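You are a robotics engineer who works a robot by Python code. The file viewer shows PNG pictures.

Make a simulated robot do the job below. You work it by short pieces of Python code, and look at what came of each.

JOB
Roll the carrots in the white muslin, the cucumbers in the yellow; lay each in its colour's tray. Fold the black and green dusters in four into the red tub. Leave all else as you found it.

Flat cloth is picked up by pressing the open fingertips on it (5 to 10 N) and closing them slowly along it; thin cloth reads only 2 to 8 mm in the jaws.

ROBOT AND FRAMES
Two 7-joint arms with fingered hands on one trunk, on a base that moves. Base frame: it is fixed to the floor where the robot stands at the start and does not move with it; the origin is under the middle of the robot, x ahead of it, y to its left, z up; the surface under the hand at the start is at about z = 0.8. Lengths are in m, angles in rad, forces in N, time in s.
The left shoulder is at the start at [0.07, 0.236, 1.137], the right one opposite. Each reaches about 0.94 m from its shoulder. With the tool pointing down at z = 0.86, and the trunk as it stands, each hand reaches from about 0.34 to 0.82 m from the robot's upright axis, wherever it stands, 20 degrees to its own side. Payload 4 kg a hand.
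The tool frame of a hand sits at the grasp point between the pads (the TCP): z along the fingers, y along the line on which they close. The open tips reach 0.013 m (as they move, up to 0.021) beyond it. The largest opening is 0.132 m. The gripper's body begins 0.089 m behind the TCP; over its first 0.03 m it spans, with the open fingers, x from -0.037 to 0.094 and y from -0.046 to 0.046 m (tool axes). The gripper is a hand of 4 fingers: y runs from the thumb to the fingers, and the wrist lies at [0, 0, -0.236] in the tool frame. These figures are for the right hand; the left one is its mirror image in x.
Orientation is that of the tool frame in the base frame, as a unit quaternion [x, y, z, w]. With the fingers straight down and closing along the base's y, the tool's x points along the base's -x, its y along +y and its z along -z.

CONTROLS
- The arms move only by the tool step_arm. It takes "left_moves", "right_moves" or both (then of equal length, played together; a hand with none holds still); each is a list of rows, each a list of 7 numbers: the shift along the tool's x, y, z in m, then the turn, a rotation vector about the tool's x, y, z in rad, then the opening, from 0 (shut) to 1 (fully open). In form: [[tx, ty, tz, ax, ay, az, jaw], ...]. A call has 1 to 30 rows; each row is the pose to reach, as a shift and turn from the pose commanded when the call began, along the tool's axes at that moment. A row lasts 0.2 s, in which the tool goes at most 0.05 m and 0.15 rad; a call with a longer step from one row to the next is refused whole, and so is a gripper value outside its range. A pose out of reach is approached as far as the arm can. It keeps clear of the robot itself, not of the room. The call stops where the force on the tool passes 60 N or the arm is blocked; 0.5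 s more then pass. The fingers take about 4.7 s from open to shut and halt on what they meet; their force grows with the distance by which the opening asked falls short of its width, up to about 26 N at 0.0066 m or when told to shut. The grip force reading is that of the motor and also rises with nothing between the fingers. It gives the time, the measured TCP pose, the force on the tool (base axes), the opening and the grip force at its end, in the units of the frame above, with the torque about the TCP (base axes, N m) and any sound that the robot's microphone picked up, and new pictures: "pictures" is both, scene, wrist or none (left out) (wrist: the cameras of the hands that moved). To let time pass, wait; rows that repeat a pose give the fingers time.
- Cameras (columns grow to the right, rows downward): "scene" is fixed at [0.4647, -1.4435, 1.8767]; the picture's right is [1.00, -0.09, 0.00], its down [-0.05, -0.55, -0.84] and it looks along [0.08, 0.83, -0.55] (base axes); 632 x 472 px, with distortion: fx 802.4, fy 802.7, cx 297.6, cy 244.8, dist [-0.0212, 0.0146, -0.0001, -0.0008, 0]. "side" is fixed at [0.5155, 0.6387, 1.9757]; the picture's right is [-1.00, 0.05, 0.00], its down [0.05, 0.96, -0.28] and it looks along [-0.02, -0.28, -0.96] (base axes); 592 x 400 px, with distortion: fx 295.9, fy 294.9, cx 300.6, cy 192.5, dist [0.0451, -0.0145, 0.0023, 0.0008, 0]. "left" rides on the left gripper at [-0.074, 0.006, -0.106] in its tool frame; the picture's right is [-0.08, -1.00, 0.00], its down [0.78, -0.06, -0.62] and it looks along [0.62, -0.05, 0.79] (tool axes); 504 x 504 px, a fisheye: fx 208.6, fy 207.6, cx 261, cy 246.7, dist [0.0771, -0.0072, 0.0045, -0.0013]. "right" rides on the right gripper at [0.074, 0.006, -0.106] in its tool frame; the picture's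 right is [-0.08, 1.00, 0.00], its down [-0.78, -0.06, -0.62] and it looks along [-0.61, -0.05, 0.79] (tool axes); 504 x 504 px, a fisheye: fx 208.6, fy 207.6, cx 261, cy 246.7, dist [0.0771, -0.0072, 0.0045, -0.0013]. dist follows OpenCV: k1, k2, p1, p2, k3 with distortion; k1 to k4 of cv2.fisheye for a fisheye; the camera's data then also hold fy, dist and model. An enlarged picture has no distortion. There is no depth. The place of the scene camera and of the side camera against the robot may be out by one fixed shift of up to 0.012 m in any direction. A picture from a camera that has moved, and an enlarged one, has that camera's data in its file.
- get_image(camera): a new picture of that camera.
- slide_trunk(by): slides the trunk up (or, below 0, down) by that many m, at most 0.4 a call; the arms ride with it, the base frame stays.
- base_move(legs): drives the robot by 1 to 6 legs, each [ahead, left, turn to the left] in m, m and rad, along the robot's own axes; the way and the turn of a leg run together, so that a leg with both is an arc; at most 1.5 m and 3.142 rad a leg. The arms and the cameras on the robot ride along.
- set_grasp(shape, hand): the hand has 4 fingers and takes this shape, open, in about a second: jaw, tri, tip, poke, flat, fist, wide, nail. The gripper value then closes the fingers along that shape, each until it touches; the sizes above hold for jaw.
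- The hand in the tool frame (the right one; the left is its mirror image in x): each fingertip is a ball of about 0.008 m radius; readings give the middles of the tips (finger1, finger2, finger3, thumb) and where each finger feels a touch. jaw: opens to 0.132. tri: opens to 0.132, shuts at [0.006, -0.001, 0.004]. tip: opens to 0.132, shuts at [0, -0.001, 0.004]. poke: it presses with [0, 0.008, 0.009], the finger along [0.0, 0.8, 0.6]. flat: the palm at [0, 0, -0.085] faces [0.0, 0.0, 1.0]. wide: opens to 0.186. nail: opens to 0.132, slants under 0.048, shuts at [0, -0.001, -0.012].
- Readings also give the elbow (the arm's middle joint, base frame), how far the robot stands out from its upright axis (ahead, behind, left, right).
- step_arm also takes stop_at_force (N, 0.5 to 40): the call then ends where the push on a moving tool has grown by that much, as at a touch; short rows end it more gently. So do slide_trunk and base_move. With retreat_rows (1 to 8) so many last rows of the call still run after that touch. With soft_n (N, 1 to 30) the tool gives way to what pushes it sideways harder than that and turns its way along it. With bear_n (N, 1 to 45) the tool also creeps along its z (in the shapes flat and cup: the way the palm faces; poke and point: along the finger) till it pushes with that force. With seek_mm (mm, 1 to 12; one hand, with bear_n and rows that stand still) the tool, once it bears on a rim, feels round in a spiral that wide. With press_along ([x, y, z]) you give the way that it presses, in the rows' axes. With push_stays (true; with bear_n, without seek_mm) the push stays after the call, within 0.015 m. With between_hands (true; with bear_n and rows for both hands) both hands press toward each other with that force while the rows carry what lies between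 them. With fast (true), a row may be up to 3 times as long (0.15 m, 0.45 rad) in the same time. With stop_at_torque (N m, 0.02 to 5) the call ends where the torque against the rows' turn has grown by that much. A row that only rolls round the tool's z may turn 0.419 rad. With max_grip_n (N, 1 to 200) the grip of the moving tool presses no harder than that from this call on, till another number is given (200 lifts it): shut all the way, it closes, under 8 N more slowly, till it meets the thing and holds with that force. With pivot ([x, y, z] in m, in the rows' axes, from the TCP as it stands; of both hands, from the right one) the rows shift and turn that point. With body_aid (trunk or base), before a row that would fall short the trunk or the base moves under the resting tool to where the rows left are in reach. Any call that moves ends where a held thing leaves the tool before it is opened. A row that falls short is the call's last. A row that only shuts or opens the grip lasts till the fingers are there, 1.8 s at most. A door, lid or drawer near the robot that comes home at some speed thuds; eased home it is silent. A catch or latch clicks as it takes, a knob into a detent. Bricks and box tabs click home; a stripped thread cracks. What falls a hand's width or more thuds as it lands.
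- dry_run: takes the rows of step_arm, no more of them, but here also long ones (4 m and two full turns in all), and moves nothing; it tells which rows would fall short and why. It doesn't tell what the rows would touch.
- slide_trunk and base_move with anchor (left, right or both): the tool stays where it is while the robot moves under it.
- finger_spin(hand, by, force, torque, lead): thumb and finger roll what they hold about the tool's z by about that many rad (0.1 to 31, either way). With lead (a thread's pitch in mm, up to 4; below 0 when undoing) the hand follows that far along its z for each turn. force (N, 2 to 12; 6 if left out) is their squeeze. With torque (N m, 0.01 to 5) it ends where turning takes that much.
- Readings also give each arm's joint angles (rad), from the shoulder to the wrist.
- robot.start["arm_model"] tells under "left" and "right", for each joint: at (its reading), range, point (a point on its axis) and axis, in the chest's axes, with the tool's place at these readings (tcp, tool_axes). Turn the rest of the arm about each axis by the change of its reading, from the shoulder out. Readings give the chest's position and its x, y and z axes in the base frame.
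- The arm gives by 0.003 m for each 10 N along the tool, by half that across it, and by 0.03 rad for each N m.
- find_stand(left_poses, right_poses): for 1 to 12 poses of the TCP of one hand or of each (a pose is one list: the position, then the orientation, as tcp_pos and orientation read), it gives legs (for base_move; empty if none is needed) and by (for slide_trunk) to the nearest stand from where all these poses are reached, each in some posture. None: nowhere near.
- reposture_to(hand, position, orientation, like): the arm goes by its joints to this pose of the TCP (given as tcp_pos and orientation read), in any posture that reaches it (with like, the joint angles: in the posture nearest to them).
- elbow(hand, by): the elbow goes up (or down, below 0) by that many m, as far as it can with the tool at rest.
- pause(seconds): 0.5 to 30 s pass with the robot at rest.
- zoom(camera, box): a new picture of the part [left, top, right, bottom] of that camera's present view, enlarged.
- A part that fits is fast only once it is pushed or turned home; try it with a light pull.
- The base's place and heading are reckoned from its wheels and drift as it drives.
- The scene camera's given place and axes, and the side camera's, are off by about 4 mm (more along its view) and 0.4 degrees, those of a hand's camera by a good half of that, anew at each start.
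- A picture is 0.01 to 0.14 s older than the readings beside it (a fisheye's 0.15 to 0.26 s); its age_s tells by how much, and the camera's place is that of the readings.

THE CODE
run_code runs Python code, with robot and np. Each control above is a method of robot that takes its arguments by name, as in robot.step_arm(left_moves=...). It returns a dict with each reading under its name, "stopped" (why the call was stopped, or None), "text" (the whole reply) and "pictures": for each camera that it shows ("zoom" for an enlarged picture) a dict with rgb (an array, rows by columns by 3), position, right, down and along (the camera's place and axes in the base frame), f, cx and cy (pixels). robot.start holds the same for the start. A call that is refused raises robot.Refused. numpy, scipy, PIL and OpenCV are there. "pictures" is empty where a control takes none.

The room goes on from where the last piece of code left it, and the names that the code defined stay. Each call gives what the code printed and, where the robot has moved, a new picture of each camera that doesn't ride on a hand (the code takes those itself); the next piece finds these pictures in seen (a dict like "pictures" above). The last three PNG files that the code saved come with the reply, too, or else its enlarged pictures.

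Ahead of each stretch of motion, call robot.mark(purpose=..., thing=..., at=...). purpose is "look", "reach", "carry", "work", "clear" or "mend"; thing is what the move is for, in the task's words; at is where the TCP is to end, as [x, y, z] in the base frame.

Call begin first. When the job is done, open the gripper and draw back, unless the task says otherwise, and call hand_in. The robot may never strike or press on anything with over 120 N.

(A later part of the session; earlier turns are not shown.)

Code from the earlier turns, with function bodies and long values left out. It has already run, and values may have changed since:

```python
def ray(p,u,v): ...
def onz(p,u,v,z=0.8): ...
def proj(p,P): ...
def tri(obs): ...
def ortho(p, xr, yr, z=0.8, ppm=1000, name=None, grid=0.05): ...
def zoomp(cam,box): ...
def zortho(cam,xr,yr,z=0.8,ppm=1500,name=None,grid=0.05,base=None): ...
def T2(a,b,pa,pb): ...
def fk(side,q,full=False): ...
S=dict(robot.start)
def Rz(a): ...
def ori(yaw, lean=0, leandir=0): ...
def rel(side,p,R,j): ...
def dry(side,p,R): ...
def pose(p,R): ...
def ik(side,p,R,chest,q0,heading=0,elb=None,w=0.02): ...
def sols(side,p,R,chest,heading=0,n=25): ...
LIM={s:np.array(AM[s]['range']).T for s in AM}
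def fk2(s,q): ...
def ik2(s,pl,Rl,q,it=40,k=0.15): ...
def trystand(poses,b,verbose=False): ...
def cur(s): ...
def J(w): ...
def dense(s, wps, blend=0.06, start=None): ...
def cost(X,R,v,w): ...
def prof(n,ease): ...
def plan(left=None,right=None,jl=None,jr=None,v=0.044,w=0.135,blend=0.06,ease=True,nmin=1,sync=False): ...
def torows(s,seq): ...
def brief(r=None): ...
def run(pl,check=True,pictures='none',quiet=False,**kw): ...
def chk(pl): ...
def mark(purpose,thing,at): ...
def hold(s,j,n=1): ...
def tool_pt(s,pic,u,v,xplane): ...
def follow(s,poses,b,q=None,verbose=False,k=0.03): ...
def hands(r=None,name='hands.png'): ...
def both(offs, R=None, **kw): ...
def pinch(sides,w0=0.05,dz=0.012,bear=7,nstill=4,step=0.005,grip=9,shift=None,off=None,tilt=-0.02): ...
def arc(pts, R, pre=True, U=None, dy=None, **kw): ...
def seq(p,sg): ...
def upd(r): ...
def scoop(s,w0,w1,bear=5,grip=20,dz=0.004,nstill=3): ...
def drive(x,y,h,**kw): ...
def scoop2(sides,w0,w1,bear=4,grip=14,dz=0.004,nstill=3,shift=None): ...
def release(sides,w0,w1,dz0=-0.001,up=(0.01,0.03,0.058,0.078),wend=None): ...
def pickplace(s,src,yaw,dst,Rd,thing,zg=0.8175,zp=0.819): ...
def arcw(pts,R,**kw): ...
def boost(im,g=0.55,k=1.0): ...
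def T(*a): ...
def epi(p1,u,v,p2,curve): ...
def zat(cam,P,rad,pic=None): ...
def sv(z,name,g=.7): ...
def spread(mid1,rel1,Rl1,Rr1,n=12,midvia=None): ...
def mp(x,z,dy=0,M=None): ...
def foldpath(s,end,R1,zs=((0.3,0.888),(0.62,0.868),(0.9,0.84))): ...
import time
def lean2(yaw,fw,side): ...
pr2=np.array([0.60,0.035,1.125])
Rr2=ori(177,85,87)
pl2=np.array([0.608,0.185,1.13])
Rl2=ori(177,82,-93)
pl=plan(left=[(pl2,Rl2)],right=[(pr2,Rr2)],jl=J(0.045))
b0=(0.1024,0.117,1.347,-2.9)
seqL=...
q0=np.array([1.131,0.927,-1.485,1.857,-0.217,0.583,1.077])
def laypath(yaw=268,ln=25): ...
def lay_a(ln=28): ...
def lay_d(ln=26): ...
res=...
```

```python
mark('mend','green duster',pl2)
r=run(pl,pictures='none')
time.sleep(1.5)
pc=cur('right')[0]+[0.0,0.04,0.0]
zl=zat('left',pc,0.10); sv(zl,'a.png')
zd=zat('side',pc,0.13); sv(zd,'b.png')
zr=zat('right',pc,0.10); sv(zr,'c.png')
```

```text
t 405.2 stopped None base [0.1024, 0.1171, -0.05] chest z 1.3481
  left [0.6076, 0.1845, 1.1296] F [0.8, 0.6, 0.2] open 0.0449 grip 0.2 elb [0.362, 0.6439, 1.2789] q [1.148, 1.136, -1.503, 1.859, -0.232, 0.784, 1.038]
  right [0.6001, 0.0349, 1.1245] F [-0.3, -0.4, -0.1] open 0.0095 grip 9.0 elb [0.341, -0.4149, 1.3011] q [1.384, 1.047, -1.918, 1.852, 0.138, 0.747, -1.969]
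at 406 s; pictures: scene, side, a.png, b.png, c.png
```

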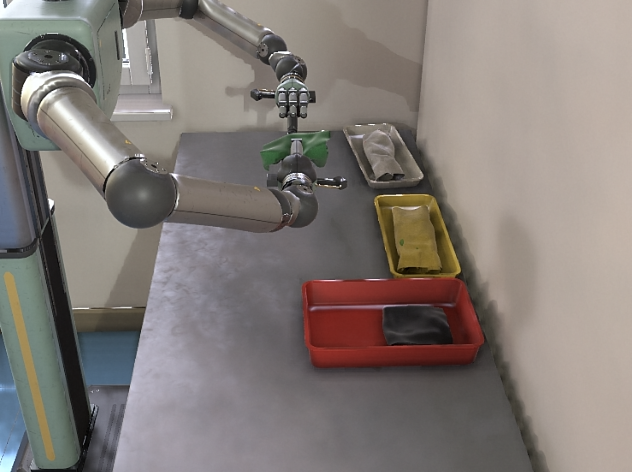

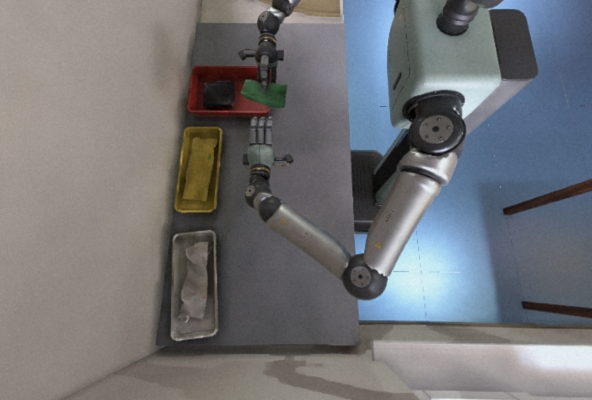

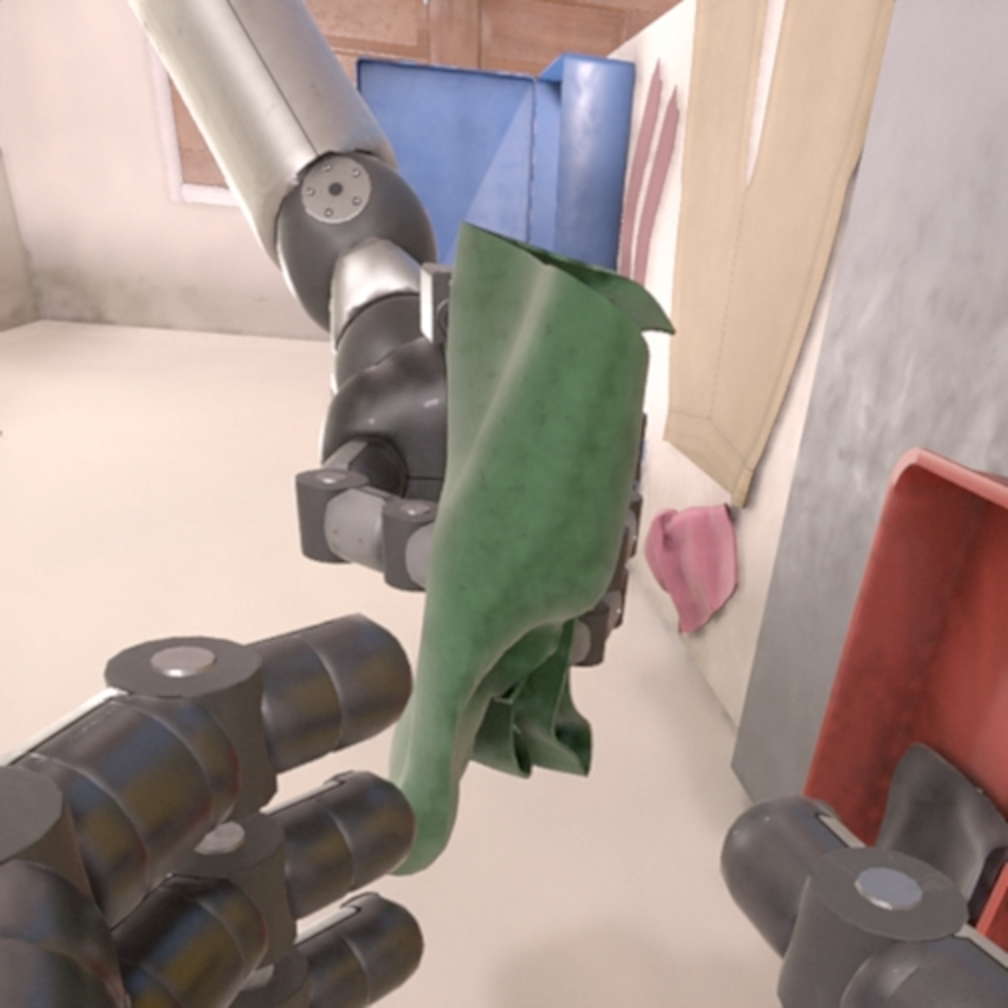

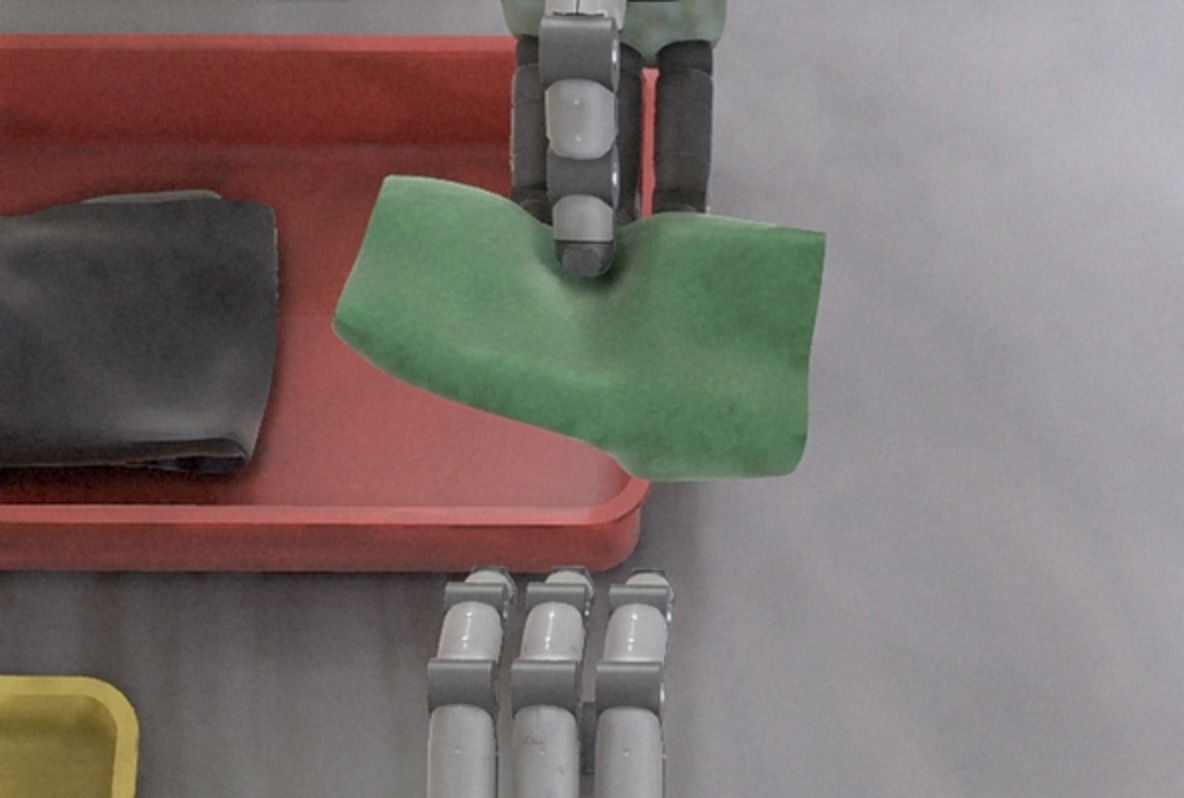

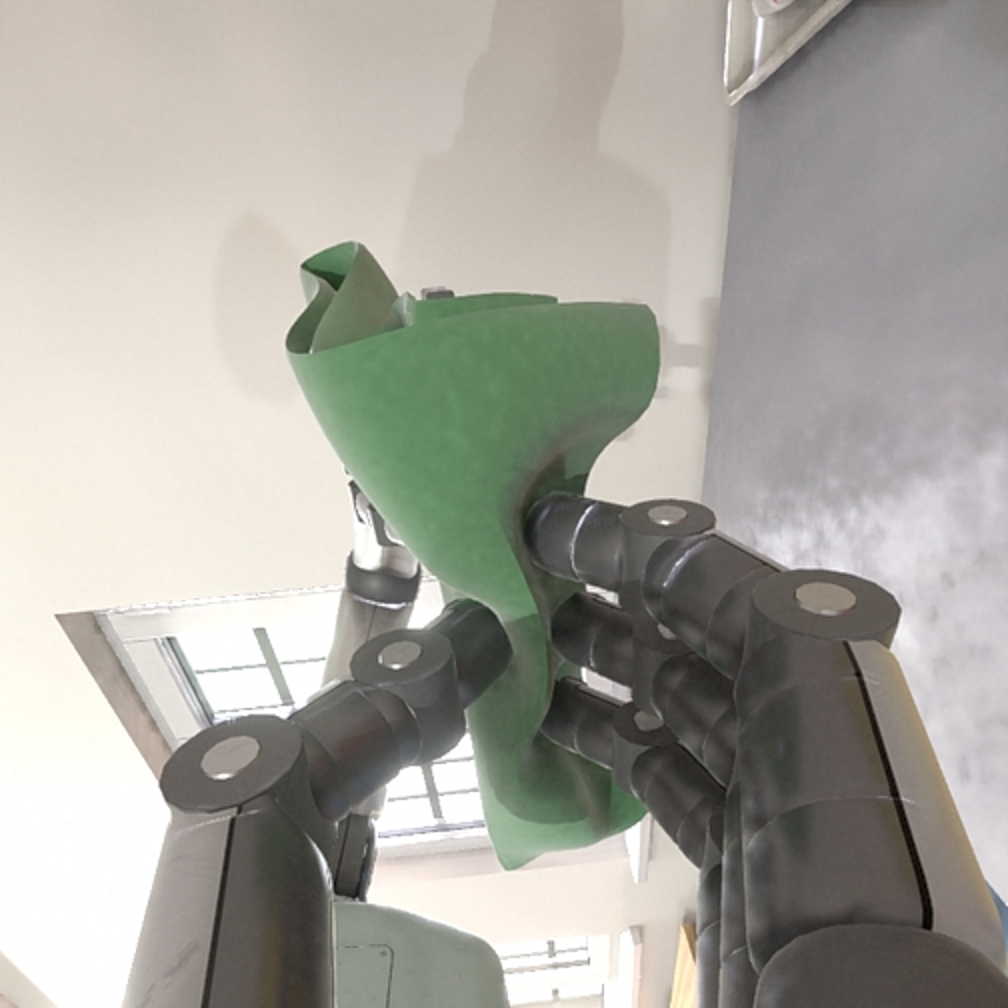

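```python
def ray(p,u,v):
    d=np.array(p['right'])*(u/2-p['cx'])/p['f']+np.array(p['down'])*(v/2-p['cy'])/p['f']+np.array(p['along']); return np.array(p['position']),d
def onpl(p,u,v,ax,val):
    o,d=ray(p,u,v); return np.round(o+d*(val-o[ax])/d[ax],4)
print('left cam',zl['position'],'right thumb etc',cur('right')[0]+cur('right')[1].apply(S['right_fingertips']))
print('crease-side tip',T((zl,412,872),(zd,336,326)),T((zl,412,872),(zr,352,242)))
print('open-side top',T((zl,465,225),(zd,800,465)),T((zl,465,225),(zr,508,868)))
print('thumb tip in side', onpl(zd,583,258,2,1.137))
for u,v in[(336,326),(400,380),(480,410),(560,435),(600,452),(630,476),(700,478),(795,475),(585,380)]: print('side',(u,v),onpl(zd,u,v,2,1.135))
for y in(0.075,0.09):
    print('y',y)
    for u,v in[(448,340),(440,520),(428,600),(420,650),(395,760),(648,360),(630,510),(600,600),(530,630),(470,700),(450,830),(545,275),(490,400)]: print('  ',(u,v),onpl(zl,u,v,1,y))
zc=zat('scene',pc,0.09); sv(zc,'a.png')
zl2=zat('left',np.array([0.595,0.085,1.13]),0.055); sv(zl2,'b.png',0.55)
```

```text
left cam [0.539 0.291 1.151] right thumb etc [[0.624 0.036 1.115]
 [0.6   0.039 1.111]
 [0.577 0.039 1.116]
 [0.6   0.038 1.135]]
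crease-side tip (array([ 1.996, -6.682, -0.708]), [3.863622288874978, 4.568955253428934]) (array([0.653, 0.018, 1.218]), [0.09180491482373332, 0.09842246035452243])
open-side top (array([0.616, 0.929, 1.309]), [0.34057291465991035, 0.682025018271966]) (array([0.56 , 0.182, 1.22 ]), [0.08799622804517923, 0.07280904743877242])
thumb tip in side [0.602 0.031 1.137]
side (336, 326) [0.678 0.05  1.135]
side (400, 380) [0.659 0.07  1.135]
side (480, 410) [0.634 0.082 1.135]
side (560, 435) [0.61  0.092 1.135]
side (600, 452) [0.598 0.098 1.135]
side (630, 476) [0.589 0.107 1.135]
side (700, 478) [0.568 0.109 1.135]
side (795, 475) [0.539 0.109 1.135]
side (585, 380) [0.602 0.073 1.135]
y 0.075
   (448, 340) [0.549 0.075 1.142]
   (440, 520) [0.583 0.075 1.145]
   (428, 600) [0.601 0.075 1.147]
   (420, 650) [0.613 0.075 1.15 ]
   (395, 760) [0.643 0.075 1.157]
   (648, 360) [0.55  0.075 1.1  ]
   (630, 510) [0.579 0.075 1.101]
   (600, 600) [0.6   0.075 1.106]
   (530, 630) [0.608 0.075 1.123]
   (470, 700) [0.626 0.075 1.137]
   (450, 830) [0.664 0.075 1.143]
   (545, 275) [0.537 0.075 1.123]
   (490, 400) [0.559 0.075 1.134]
y 0.09
   (448, 340) [0.548 0.09  1.143]
   (440, 520) [0.58  0.09  1.145]
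   (428, 600) [0.597 0.09  1.148]
   (420, 650) [0.608 0.09  1.15 ]
   (395, 760) [0.635 0.09  1.157]
   (648, 360) [0.549 0.09  1.104]
   (630, 510) [0.577 0.09  1.104]
   (600, 600) [0.596 0.09  1.109]
   (530, 630) [0.603 0.09  1.125]
   (470, 700) [0.62  0.09  1.138]
   (450, 830) [0.655 0.09  1.143]
   (545, 275) [0.537 0.09  1.125]
   (490, 400) [0.558 0.09  1.135]
at 406 s; pictures: a.png, b.png
```

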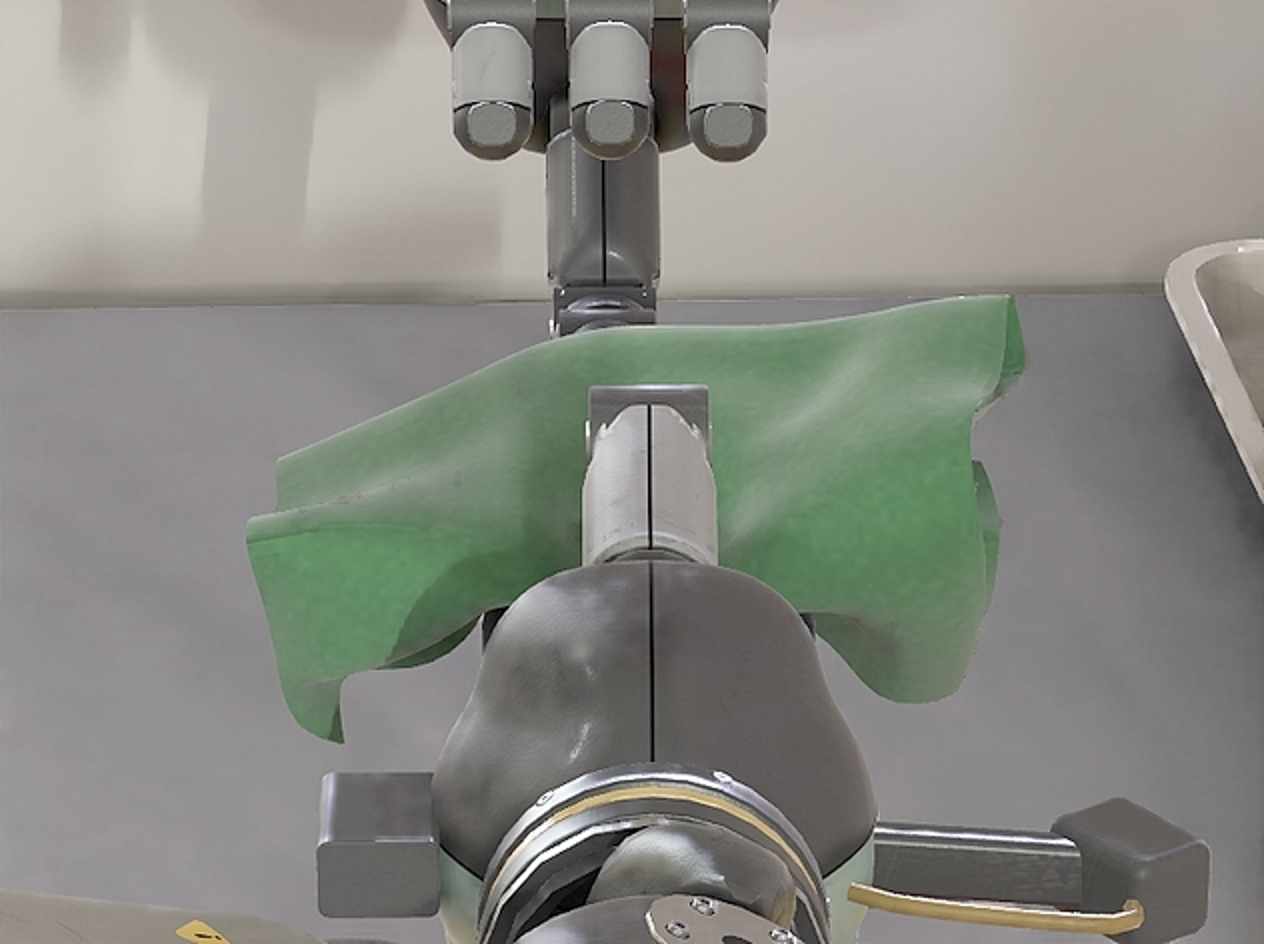

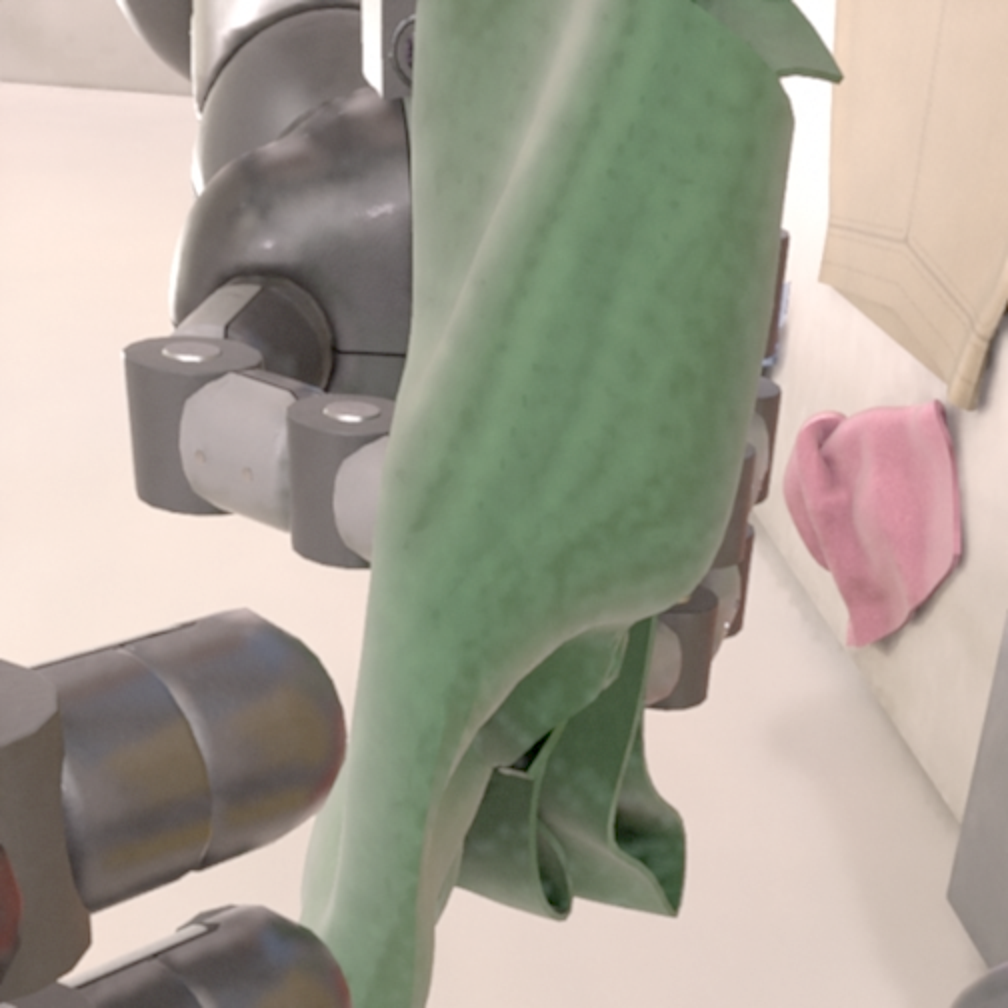

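```python
Rg=ori(165,84,-105); pg_=np.array([0.607,0.082,1.131])
ax=Rg.apply([0,0,1]); print(ax,Rg.apply([0,1,0]))
pl=plan(left=[(pg_-ax*0.055,Rg),(pg_,Rg)],jl=J(0.056),v=0.03,blend=0.02)
mark('mend','green duster',pg_)
r=run(pl,pictures='none')
time.sleep(0.5)
zl=zat('left',pg_,0.055); sv(zl,'a.png',0.55)
zd=zat('side',pg_,0.10); sv(zd,'b.png')
zc=zat('scene',pg_,0.08); sv(zc,'c.png')
```

```text
[-0.257 -0.961 -0.105] [-0.027 -0.101  0.995]
t 407.7 stopped None base [0.1024, 0.1171, -0.05] chest z 1.3469
  left [0.6076, 0.083, 1.1314] F [1.2, 0.4, 0.1] open 0.0555 grip 0.0 elb [0.4411, 0.5721, 1.2589] q [1.218, 0.827, -1.546, 1.686, -0.278, 0.853, 1.021]
  right [0.6002, 0.0338, 1.1247] F [-0.3, -0.3, -0.1] open 0.0095 grip 8.7 elb [0.3398, -0.416, 1.301] q [1.388, 1.051, -1.918, 1.855, 0.136, 0.744, -1.965]
at 408 s; pictures: scene, side, a.png, b.png, c.png
```

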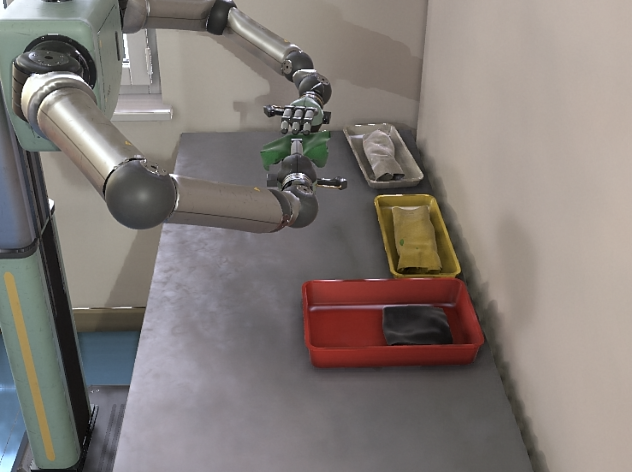

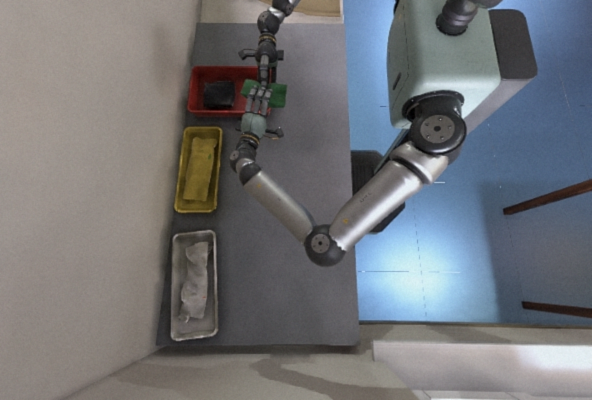

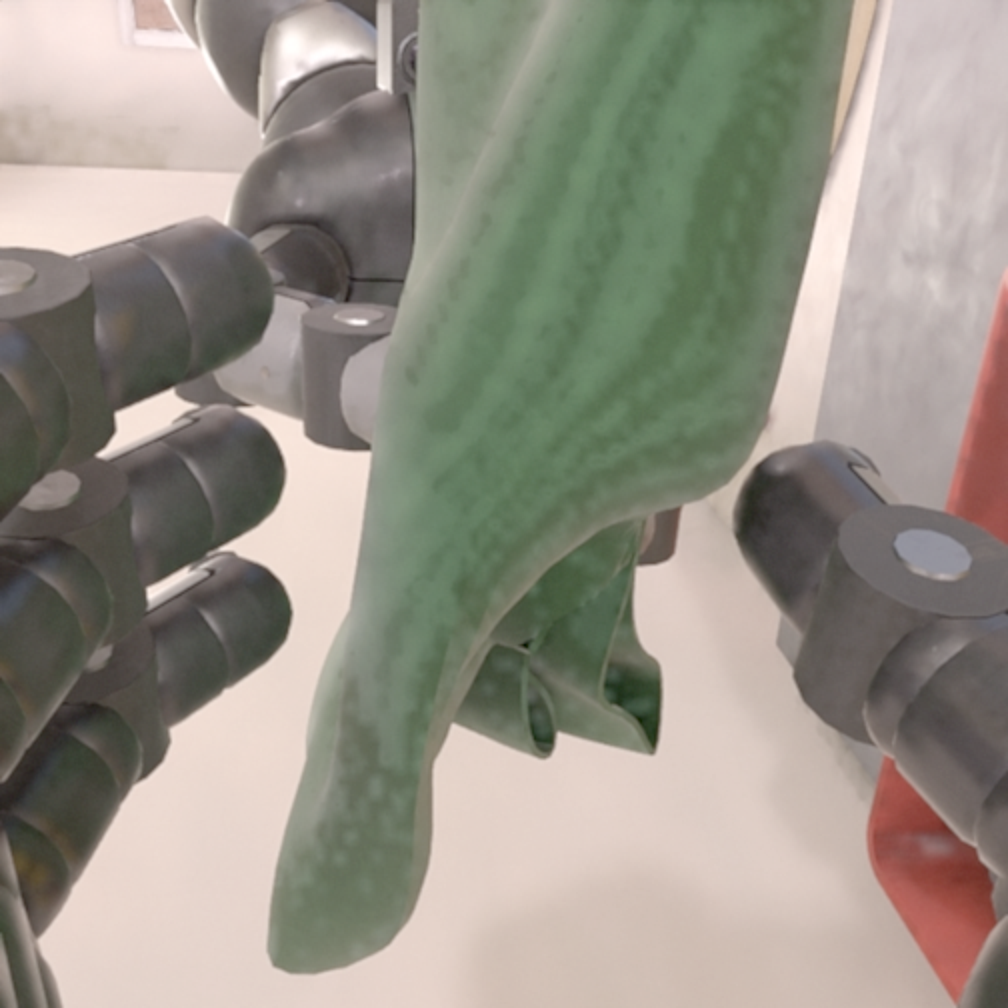

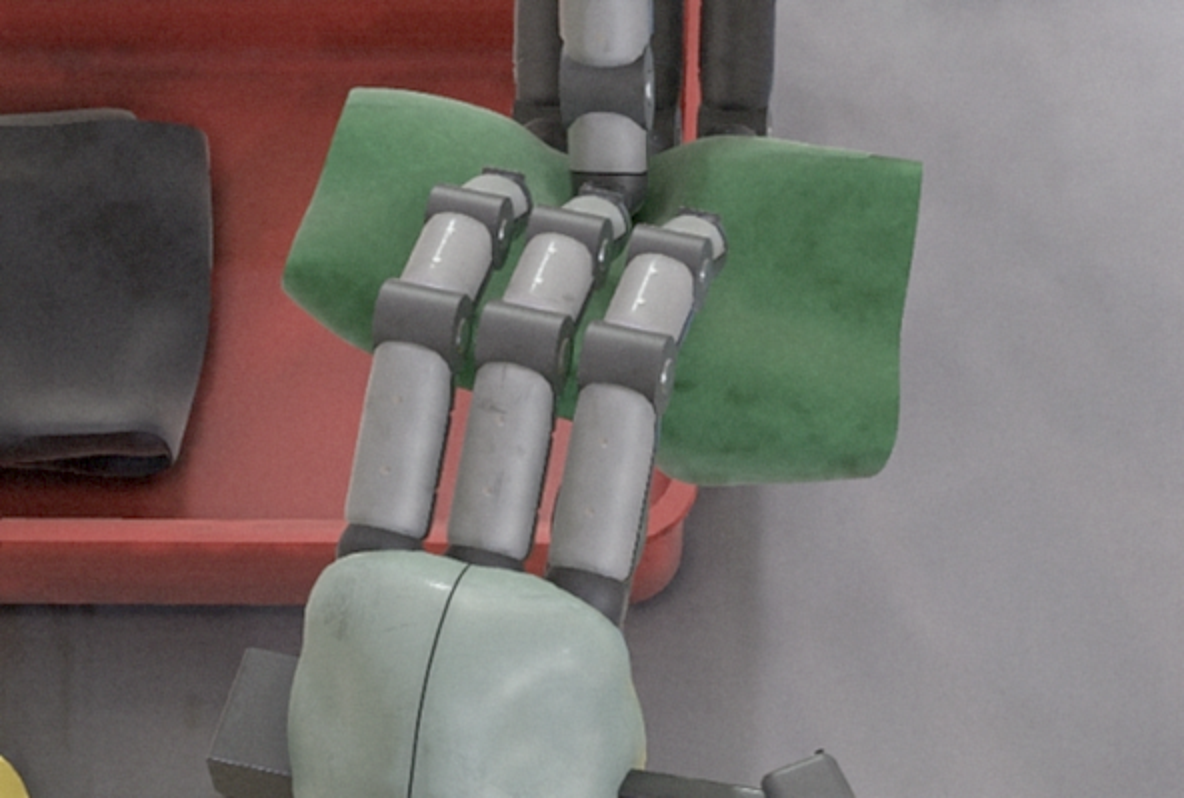

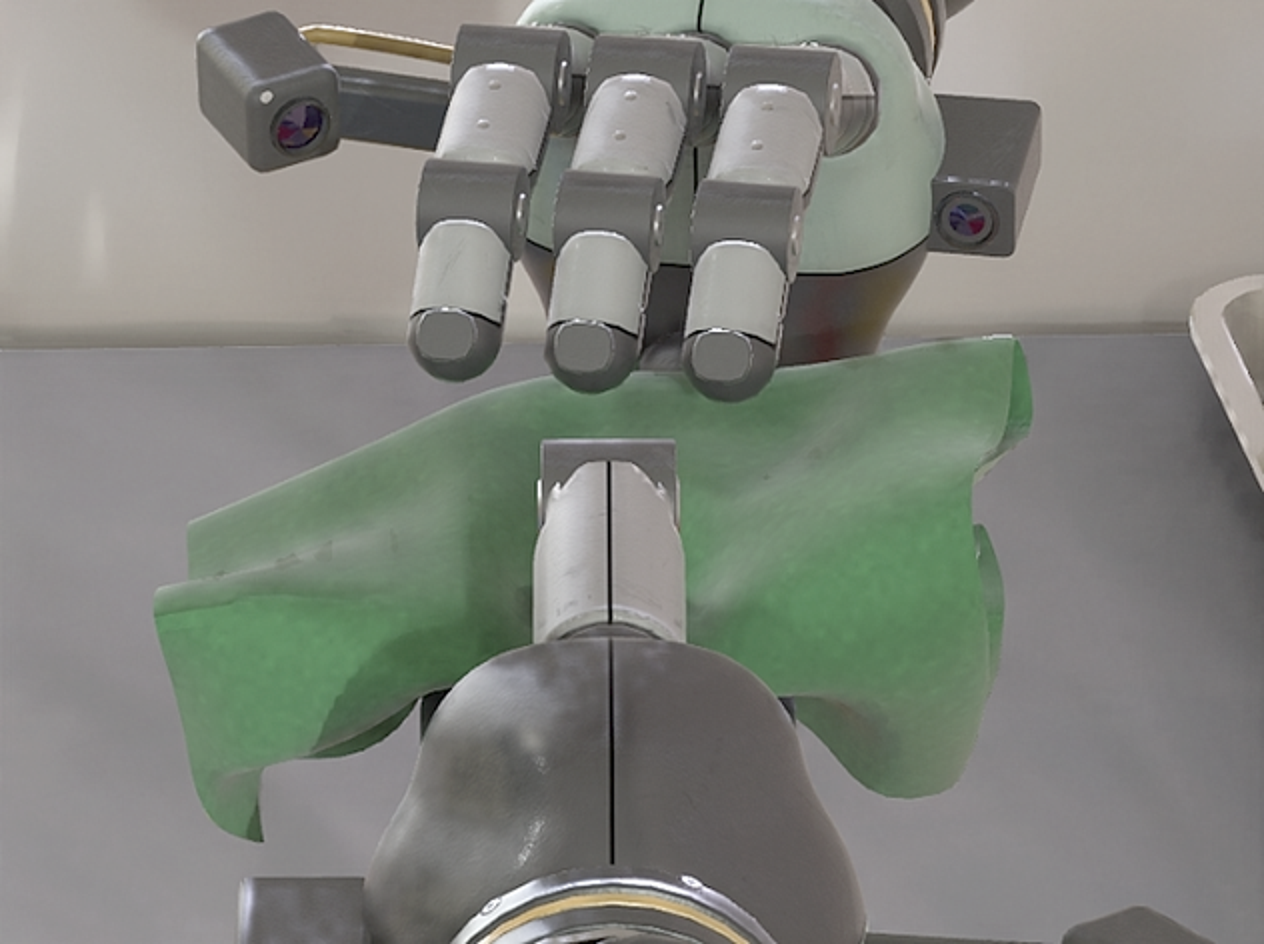

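```python
p0,R0=cur('left'); p1=p0-ax*0.003+[0,0,0.002]
n=10
seq=[(p0+(p1-p0)*min(1,(k+1)/4),R0,J(0.0555*(1-(k+1)/n))) for k in range(n)]+[(p1,R0,0.0)]
r=run({'left':seq},pictures='none',max_grip_n=9)
print(S['left_fingertips'])
zl=zat('left',pg_,0.055); sv(zl,'a.png',0.55)
zd=zat('side',pg_,0.10); sv(zd,'b.png')
zc=zat('scene',pg_,0.08); sv(zc,'c.png')
```

```text
t 412.1 stopped None base [0.1024, 0.1171, -0.05] chest z 1.3469
  left [0.6079, 0.0855, 1.1341] F [1.0, 0.2, 0.0] open 0.0109 grip 8.8 elb [0.4401, 0.5741, 1.2599] q [1.222, 0.833, -1.545, 1.689, -0.281, 0.859, 1.023]
  right [0.6001, 0.034, 1.1248] F [-0.4, -0.4, -0.2] open 0.0095 grip 9.5 elb [0.3398, -0.416, 1.301] q [1.388, 1.051, -1.918, 1.855, 0.136, 0.744, -1.965]
[[-0.0231, 0.0111, 0.004], [0.0002, 0.0133, 0.004], [0.0232, 0.0099, 0.0042], [-0.0004, -0.0087, 0.0018]]
at 412 s; pictures: scene, side, a.png, b.png, c.png
```

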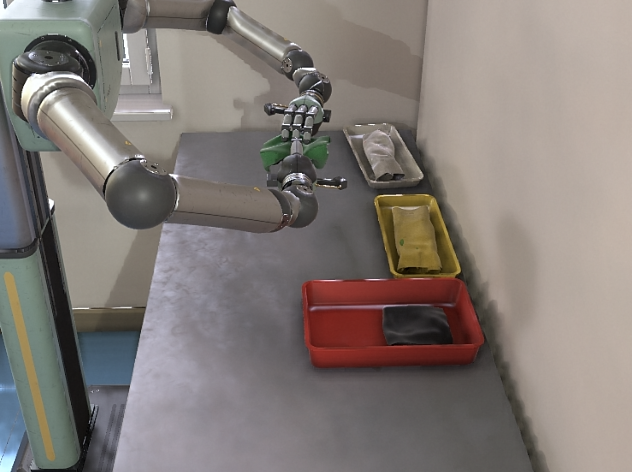

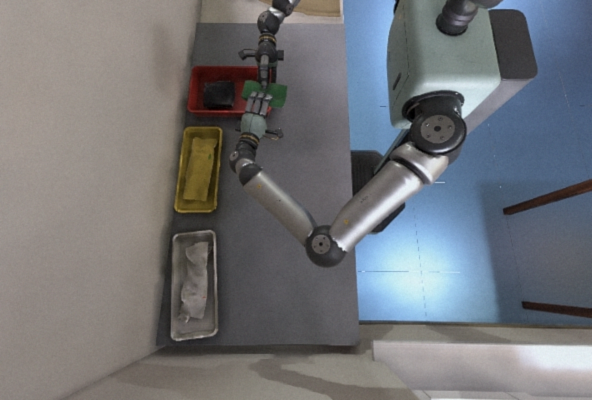

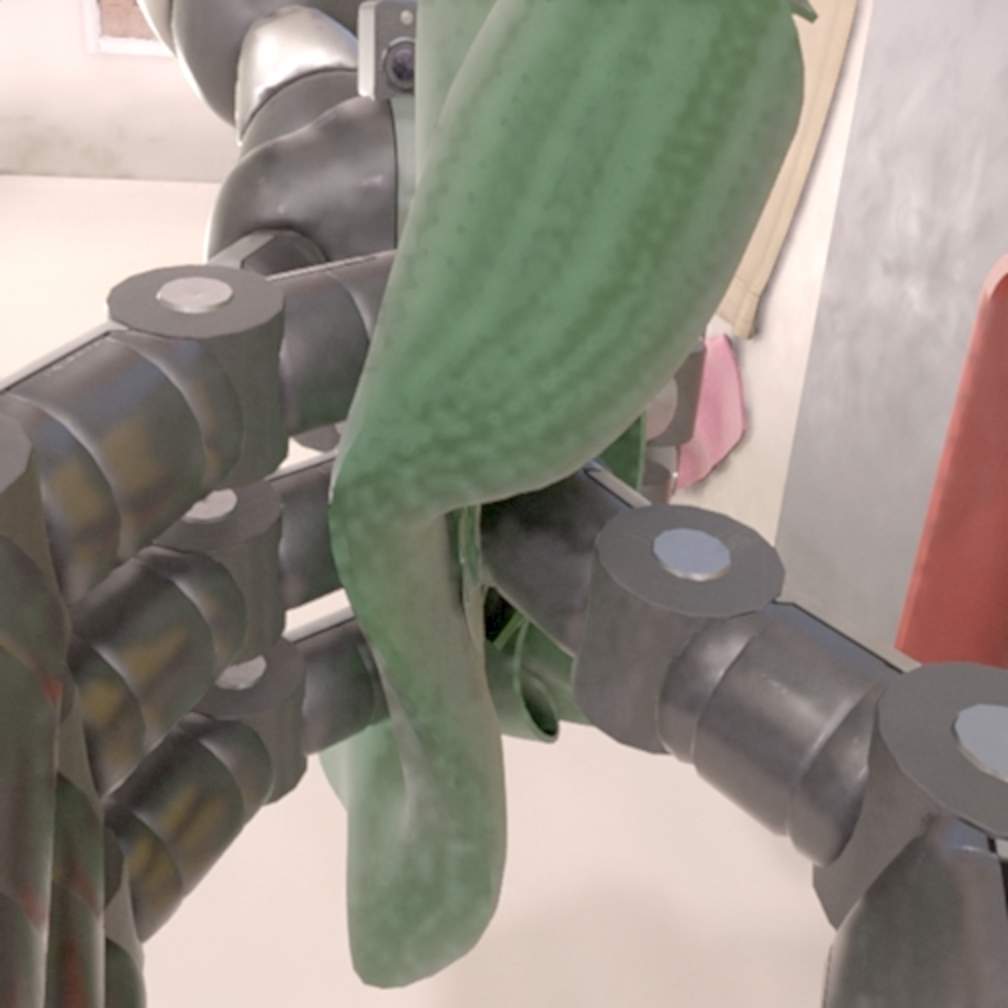

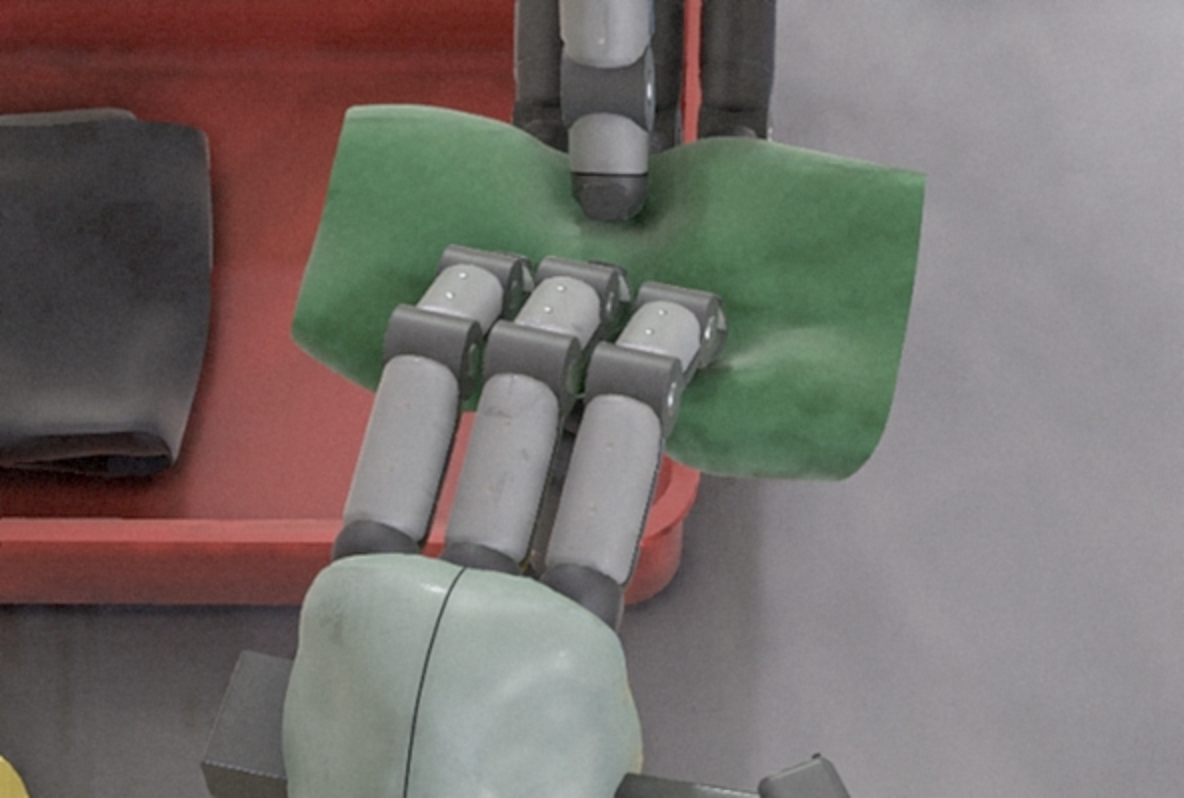

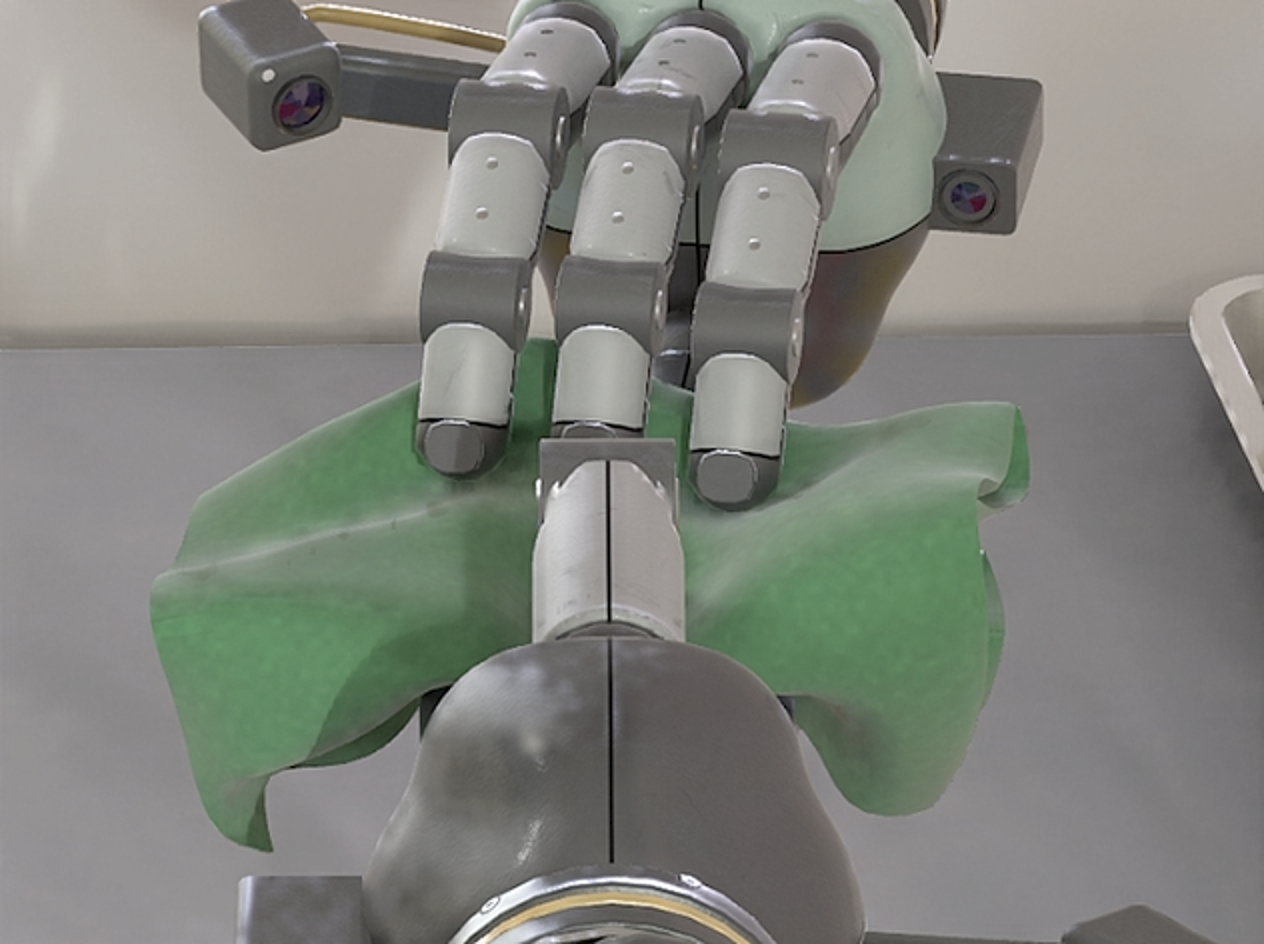

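```python
pL,RL=cur('left'); pR,RR=cur('right'); axr=RR.apply([0,0,1])
n=7
R_=[(pR-axr*0.02*max(0,(k-2)/4),RR,J(0.0095+0.04*(k+1)/n)) for k in range(n)]+[(pR-axr*d,RR,J(0.05+0.005*i)) for i,d in enumerate((0.04,0.07))]
L_=[(pL,RL,0.0)]*len(R_)
endL=np.array([0.62,0.08,1.08]); endR=np.array([0.48,-0.20,1.08])
Lw=[((0.61,0.095,1.13),ori(140,45,-100)),((0.615,0.095,1.11),ori(85,14,-95)),(endL,ori(-2,5,-92))]
Rw=[(pR-axr*0.15,ori(165,75,87)),(endR,ori(100,35,75))]
S_save=dict(S)
S['right_tcp_pos']=list(R_[-1][0]); p2=plan(left=Lw,right=Rw,jl=0.0,jr=lambda f:J(min(0.1,0.06+0.1*f))); S.update(S_save)
pl={'left':L_+p2['left'],'right':R_+p2['right']}; print(len(pl['left']))
print(follow('left',[(p,R) for p,R,j in pl['left'][9::3]]+[pl['left'][-1][:2]],b0), follow('right',[(p,R) for p,R,j in pl['right'][9::3]]+[pl['right'][-1][:2]],b0))
for k in range(8,len(pl['left']),3): print(k,pl['left'][k][0],pl['right'][k][0])
```

```text
36
(np.float64(0.43430311234632124), np.float64(0.5684601955882053)) (np.float64(0.3008751517416939), np.float64(-0.43938858853344753))
8 [0.608 0.086 1.134] [ 0.596 -0.036  1.131]
11 [0.609 0.089 1.132] [ 0.593 -0.08   1.134]
14 [0.61  0.093 1.129] [ 0.578 -0.118  1.129]
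17 [0.612 0.095 1.124] [ 0.567 -0.131  1.124]
20 [0.613 0.095 1.117] [ 0.554 -0.143  1.118]
23 [0.615 0.093 1.108] [ 0.538 -0.156  1.11 ]
26 [0.616 0.09  1.101] [ 0.523 -0.167  1.102]
29 [0.618 0.087 1.094] [ 0.507 -0.18   1.094]
32 [0.619 0.083 1.086] [ 0.491 -0.192  1.086]
35 [0.62 0.08 1.08] [ 0.48 -0.2   1.08]
at 412 s; pictures: none, as the robot has not moved
```

```python
mark('mend','green duster',endL)
r=run(pl,pictures='none')
time.sleep(2.0)
pc=cur('left')[0]+[0,0,-0.05]
zc=zat('scene',pc,0.11); sv(zc,'a.png')
zd=zat('side',pc,0.14); sv(zd,'b.png')
zr=zat('right',pc,0.11); sv(zr,'c.png',0.6)
```

```text
t 422.2 stopped None base [0.1024, 0.1171, -0.05] chest z 1.3471
  left [0.6205, 0.0795, 1.0804] F [-0.1, 0.7, 0.7] open 0.0072 grip 9.2 elb [0.485, 0.3391, 1.528] q [2.169, 0.082, -2.251, 1.717, -0.77, 0.492, -1.473]
  right [0.4798, -0.1996, 1.0799] F [-0.3, 0.1, -0.1] open 0.099 grip 0.1 elb [0.1562, -0.4681, 1.342] q [1.829, 1.628, -1.827, 2.232, -1.107, 0.391, -1.1]
at 423 s; pictures: scene, side, a.png, b.png, c.png
```

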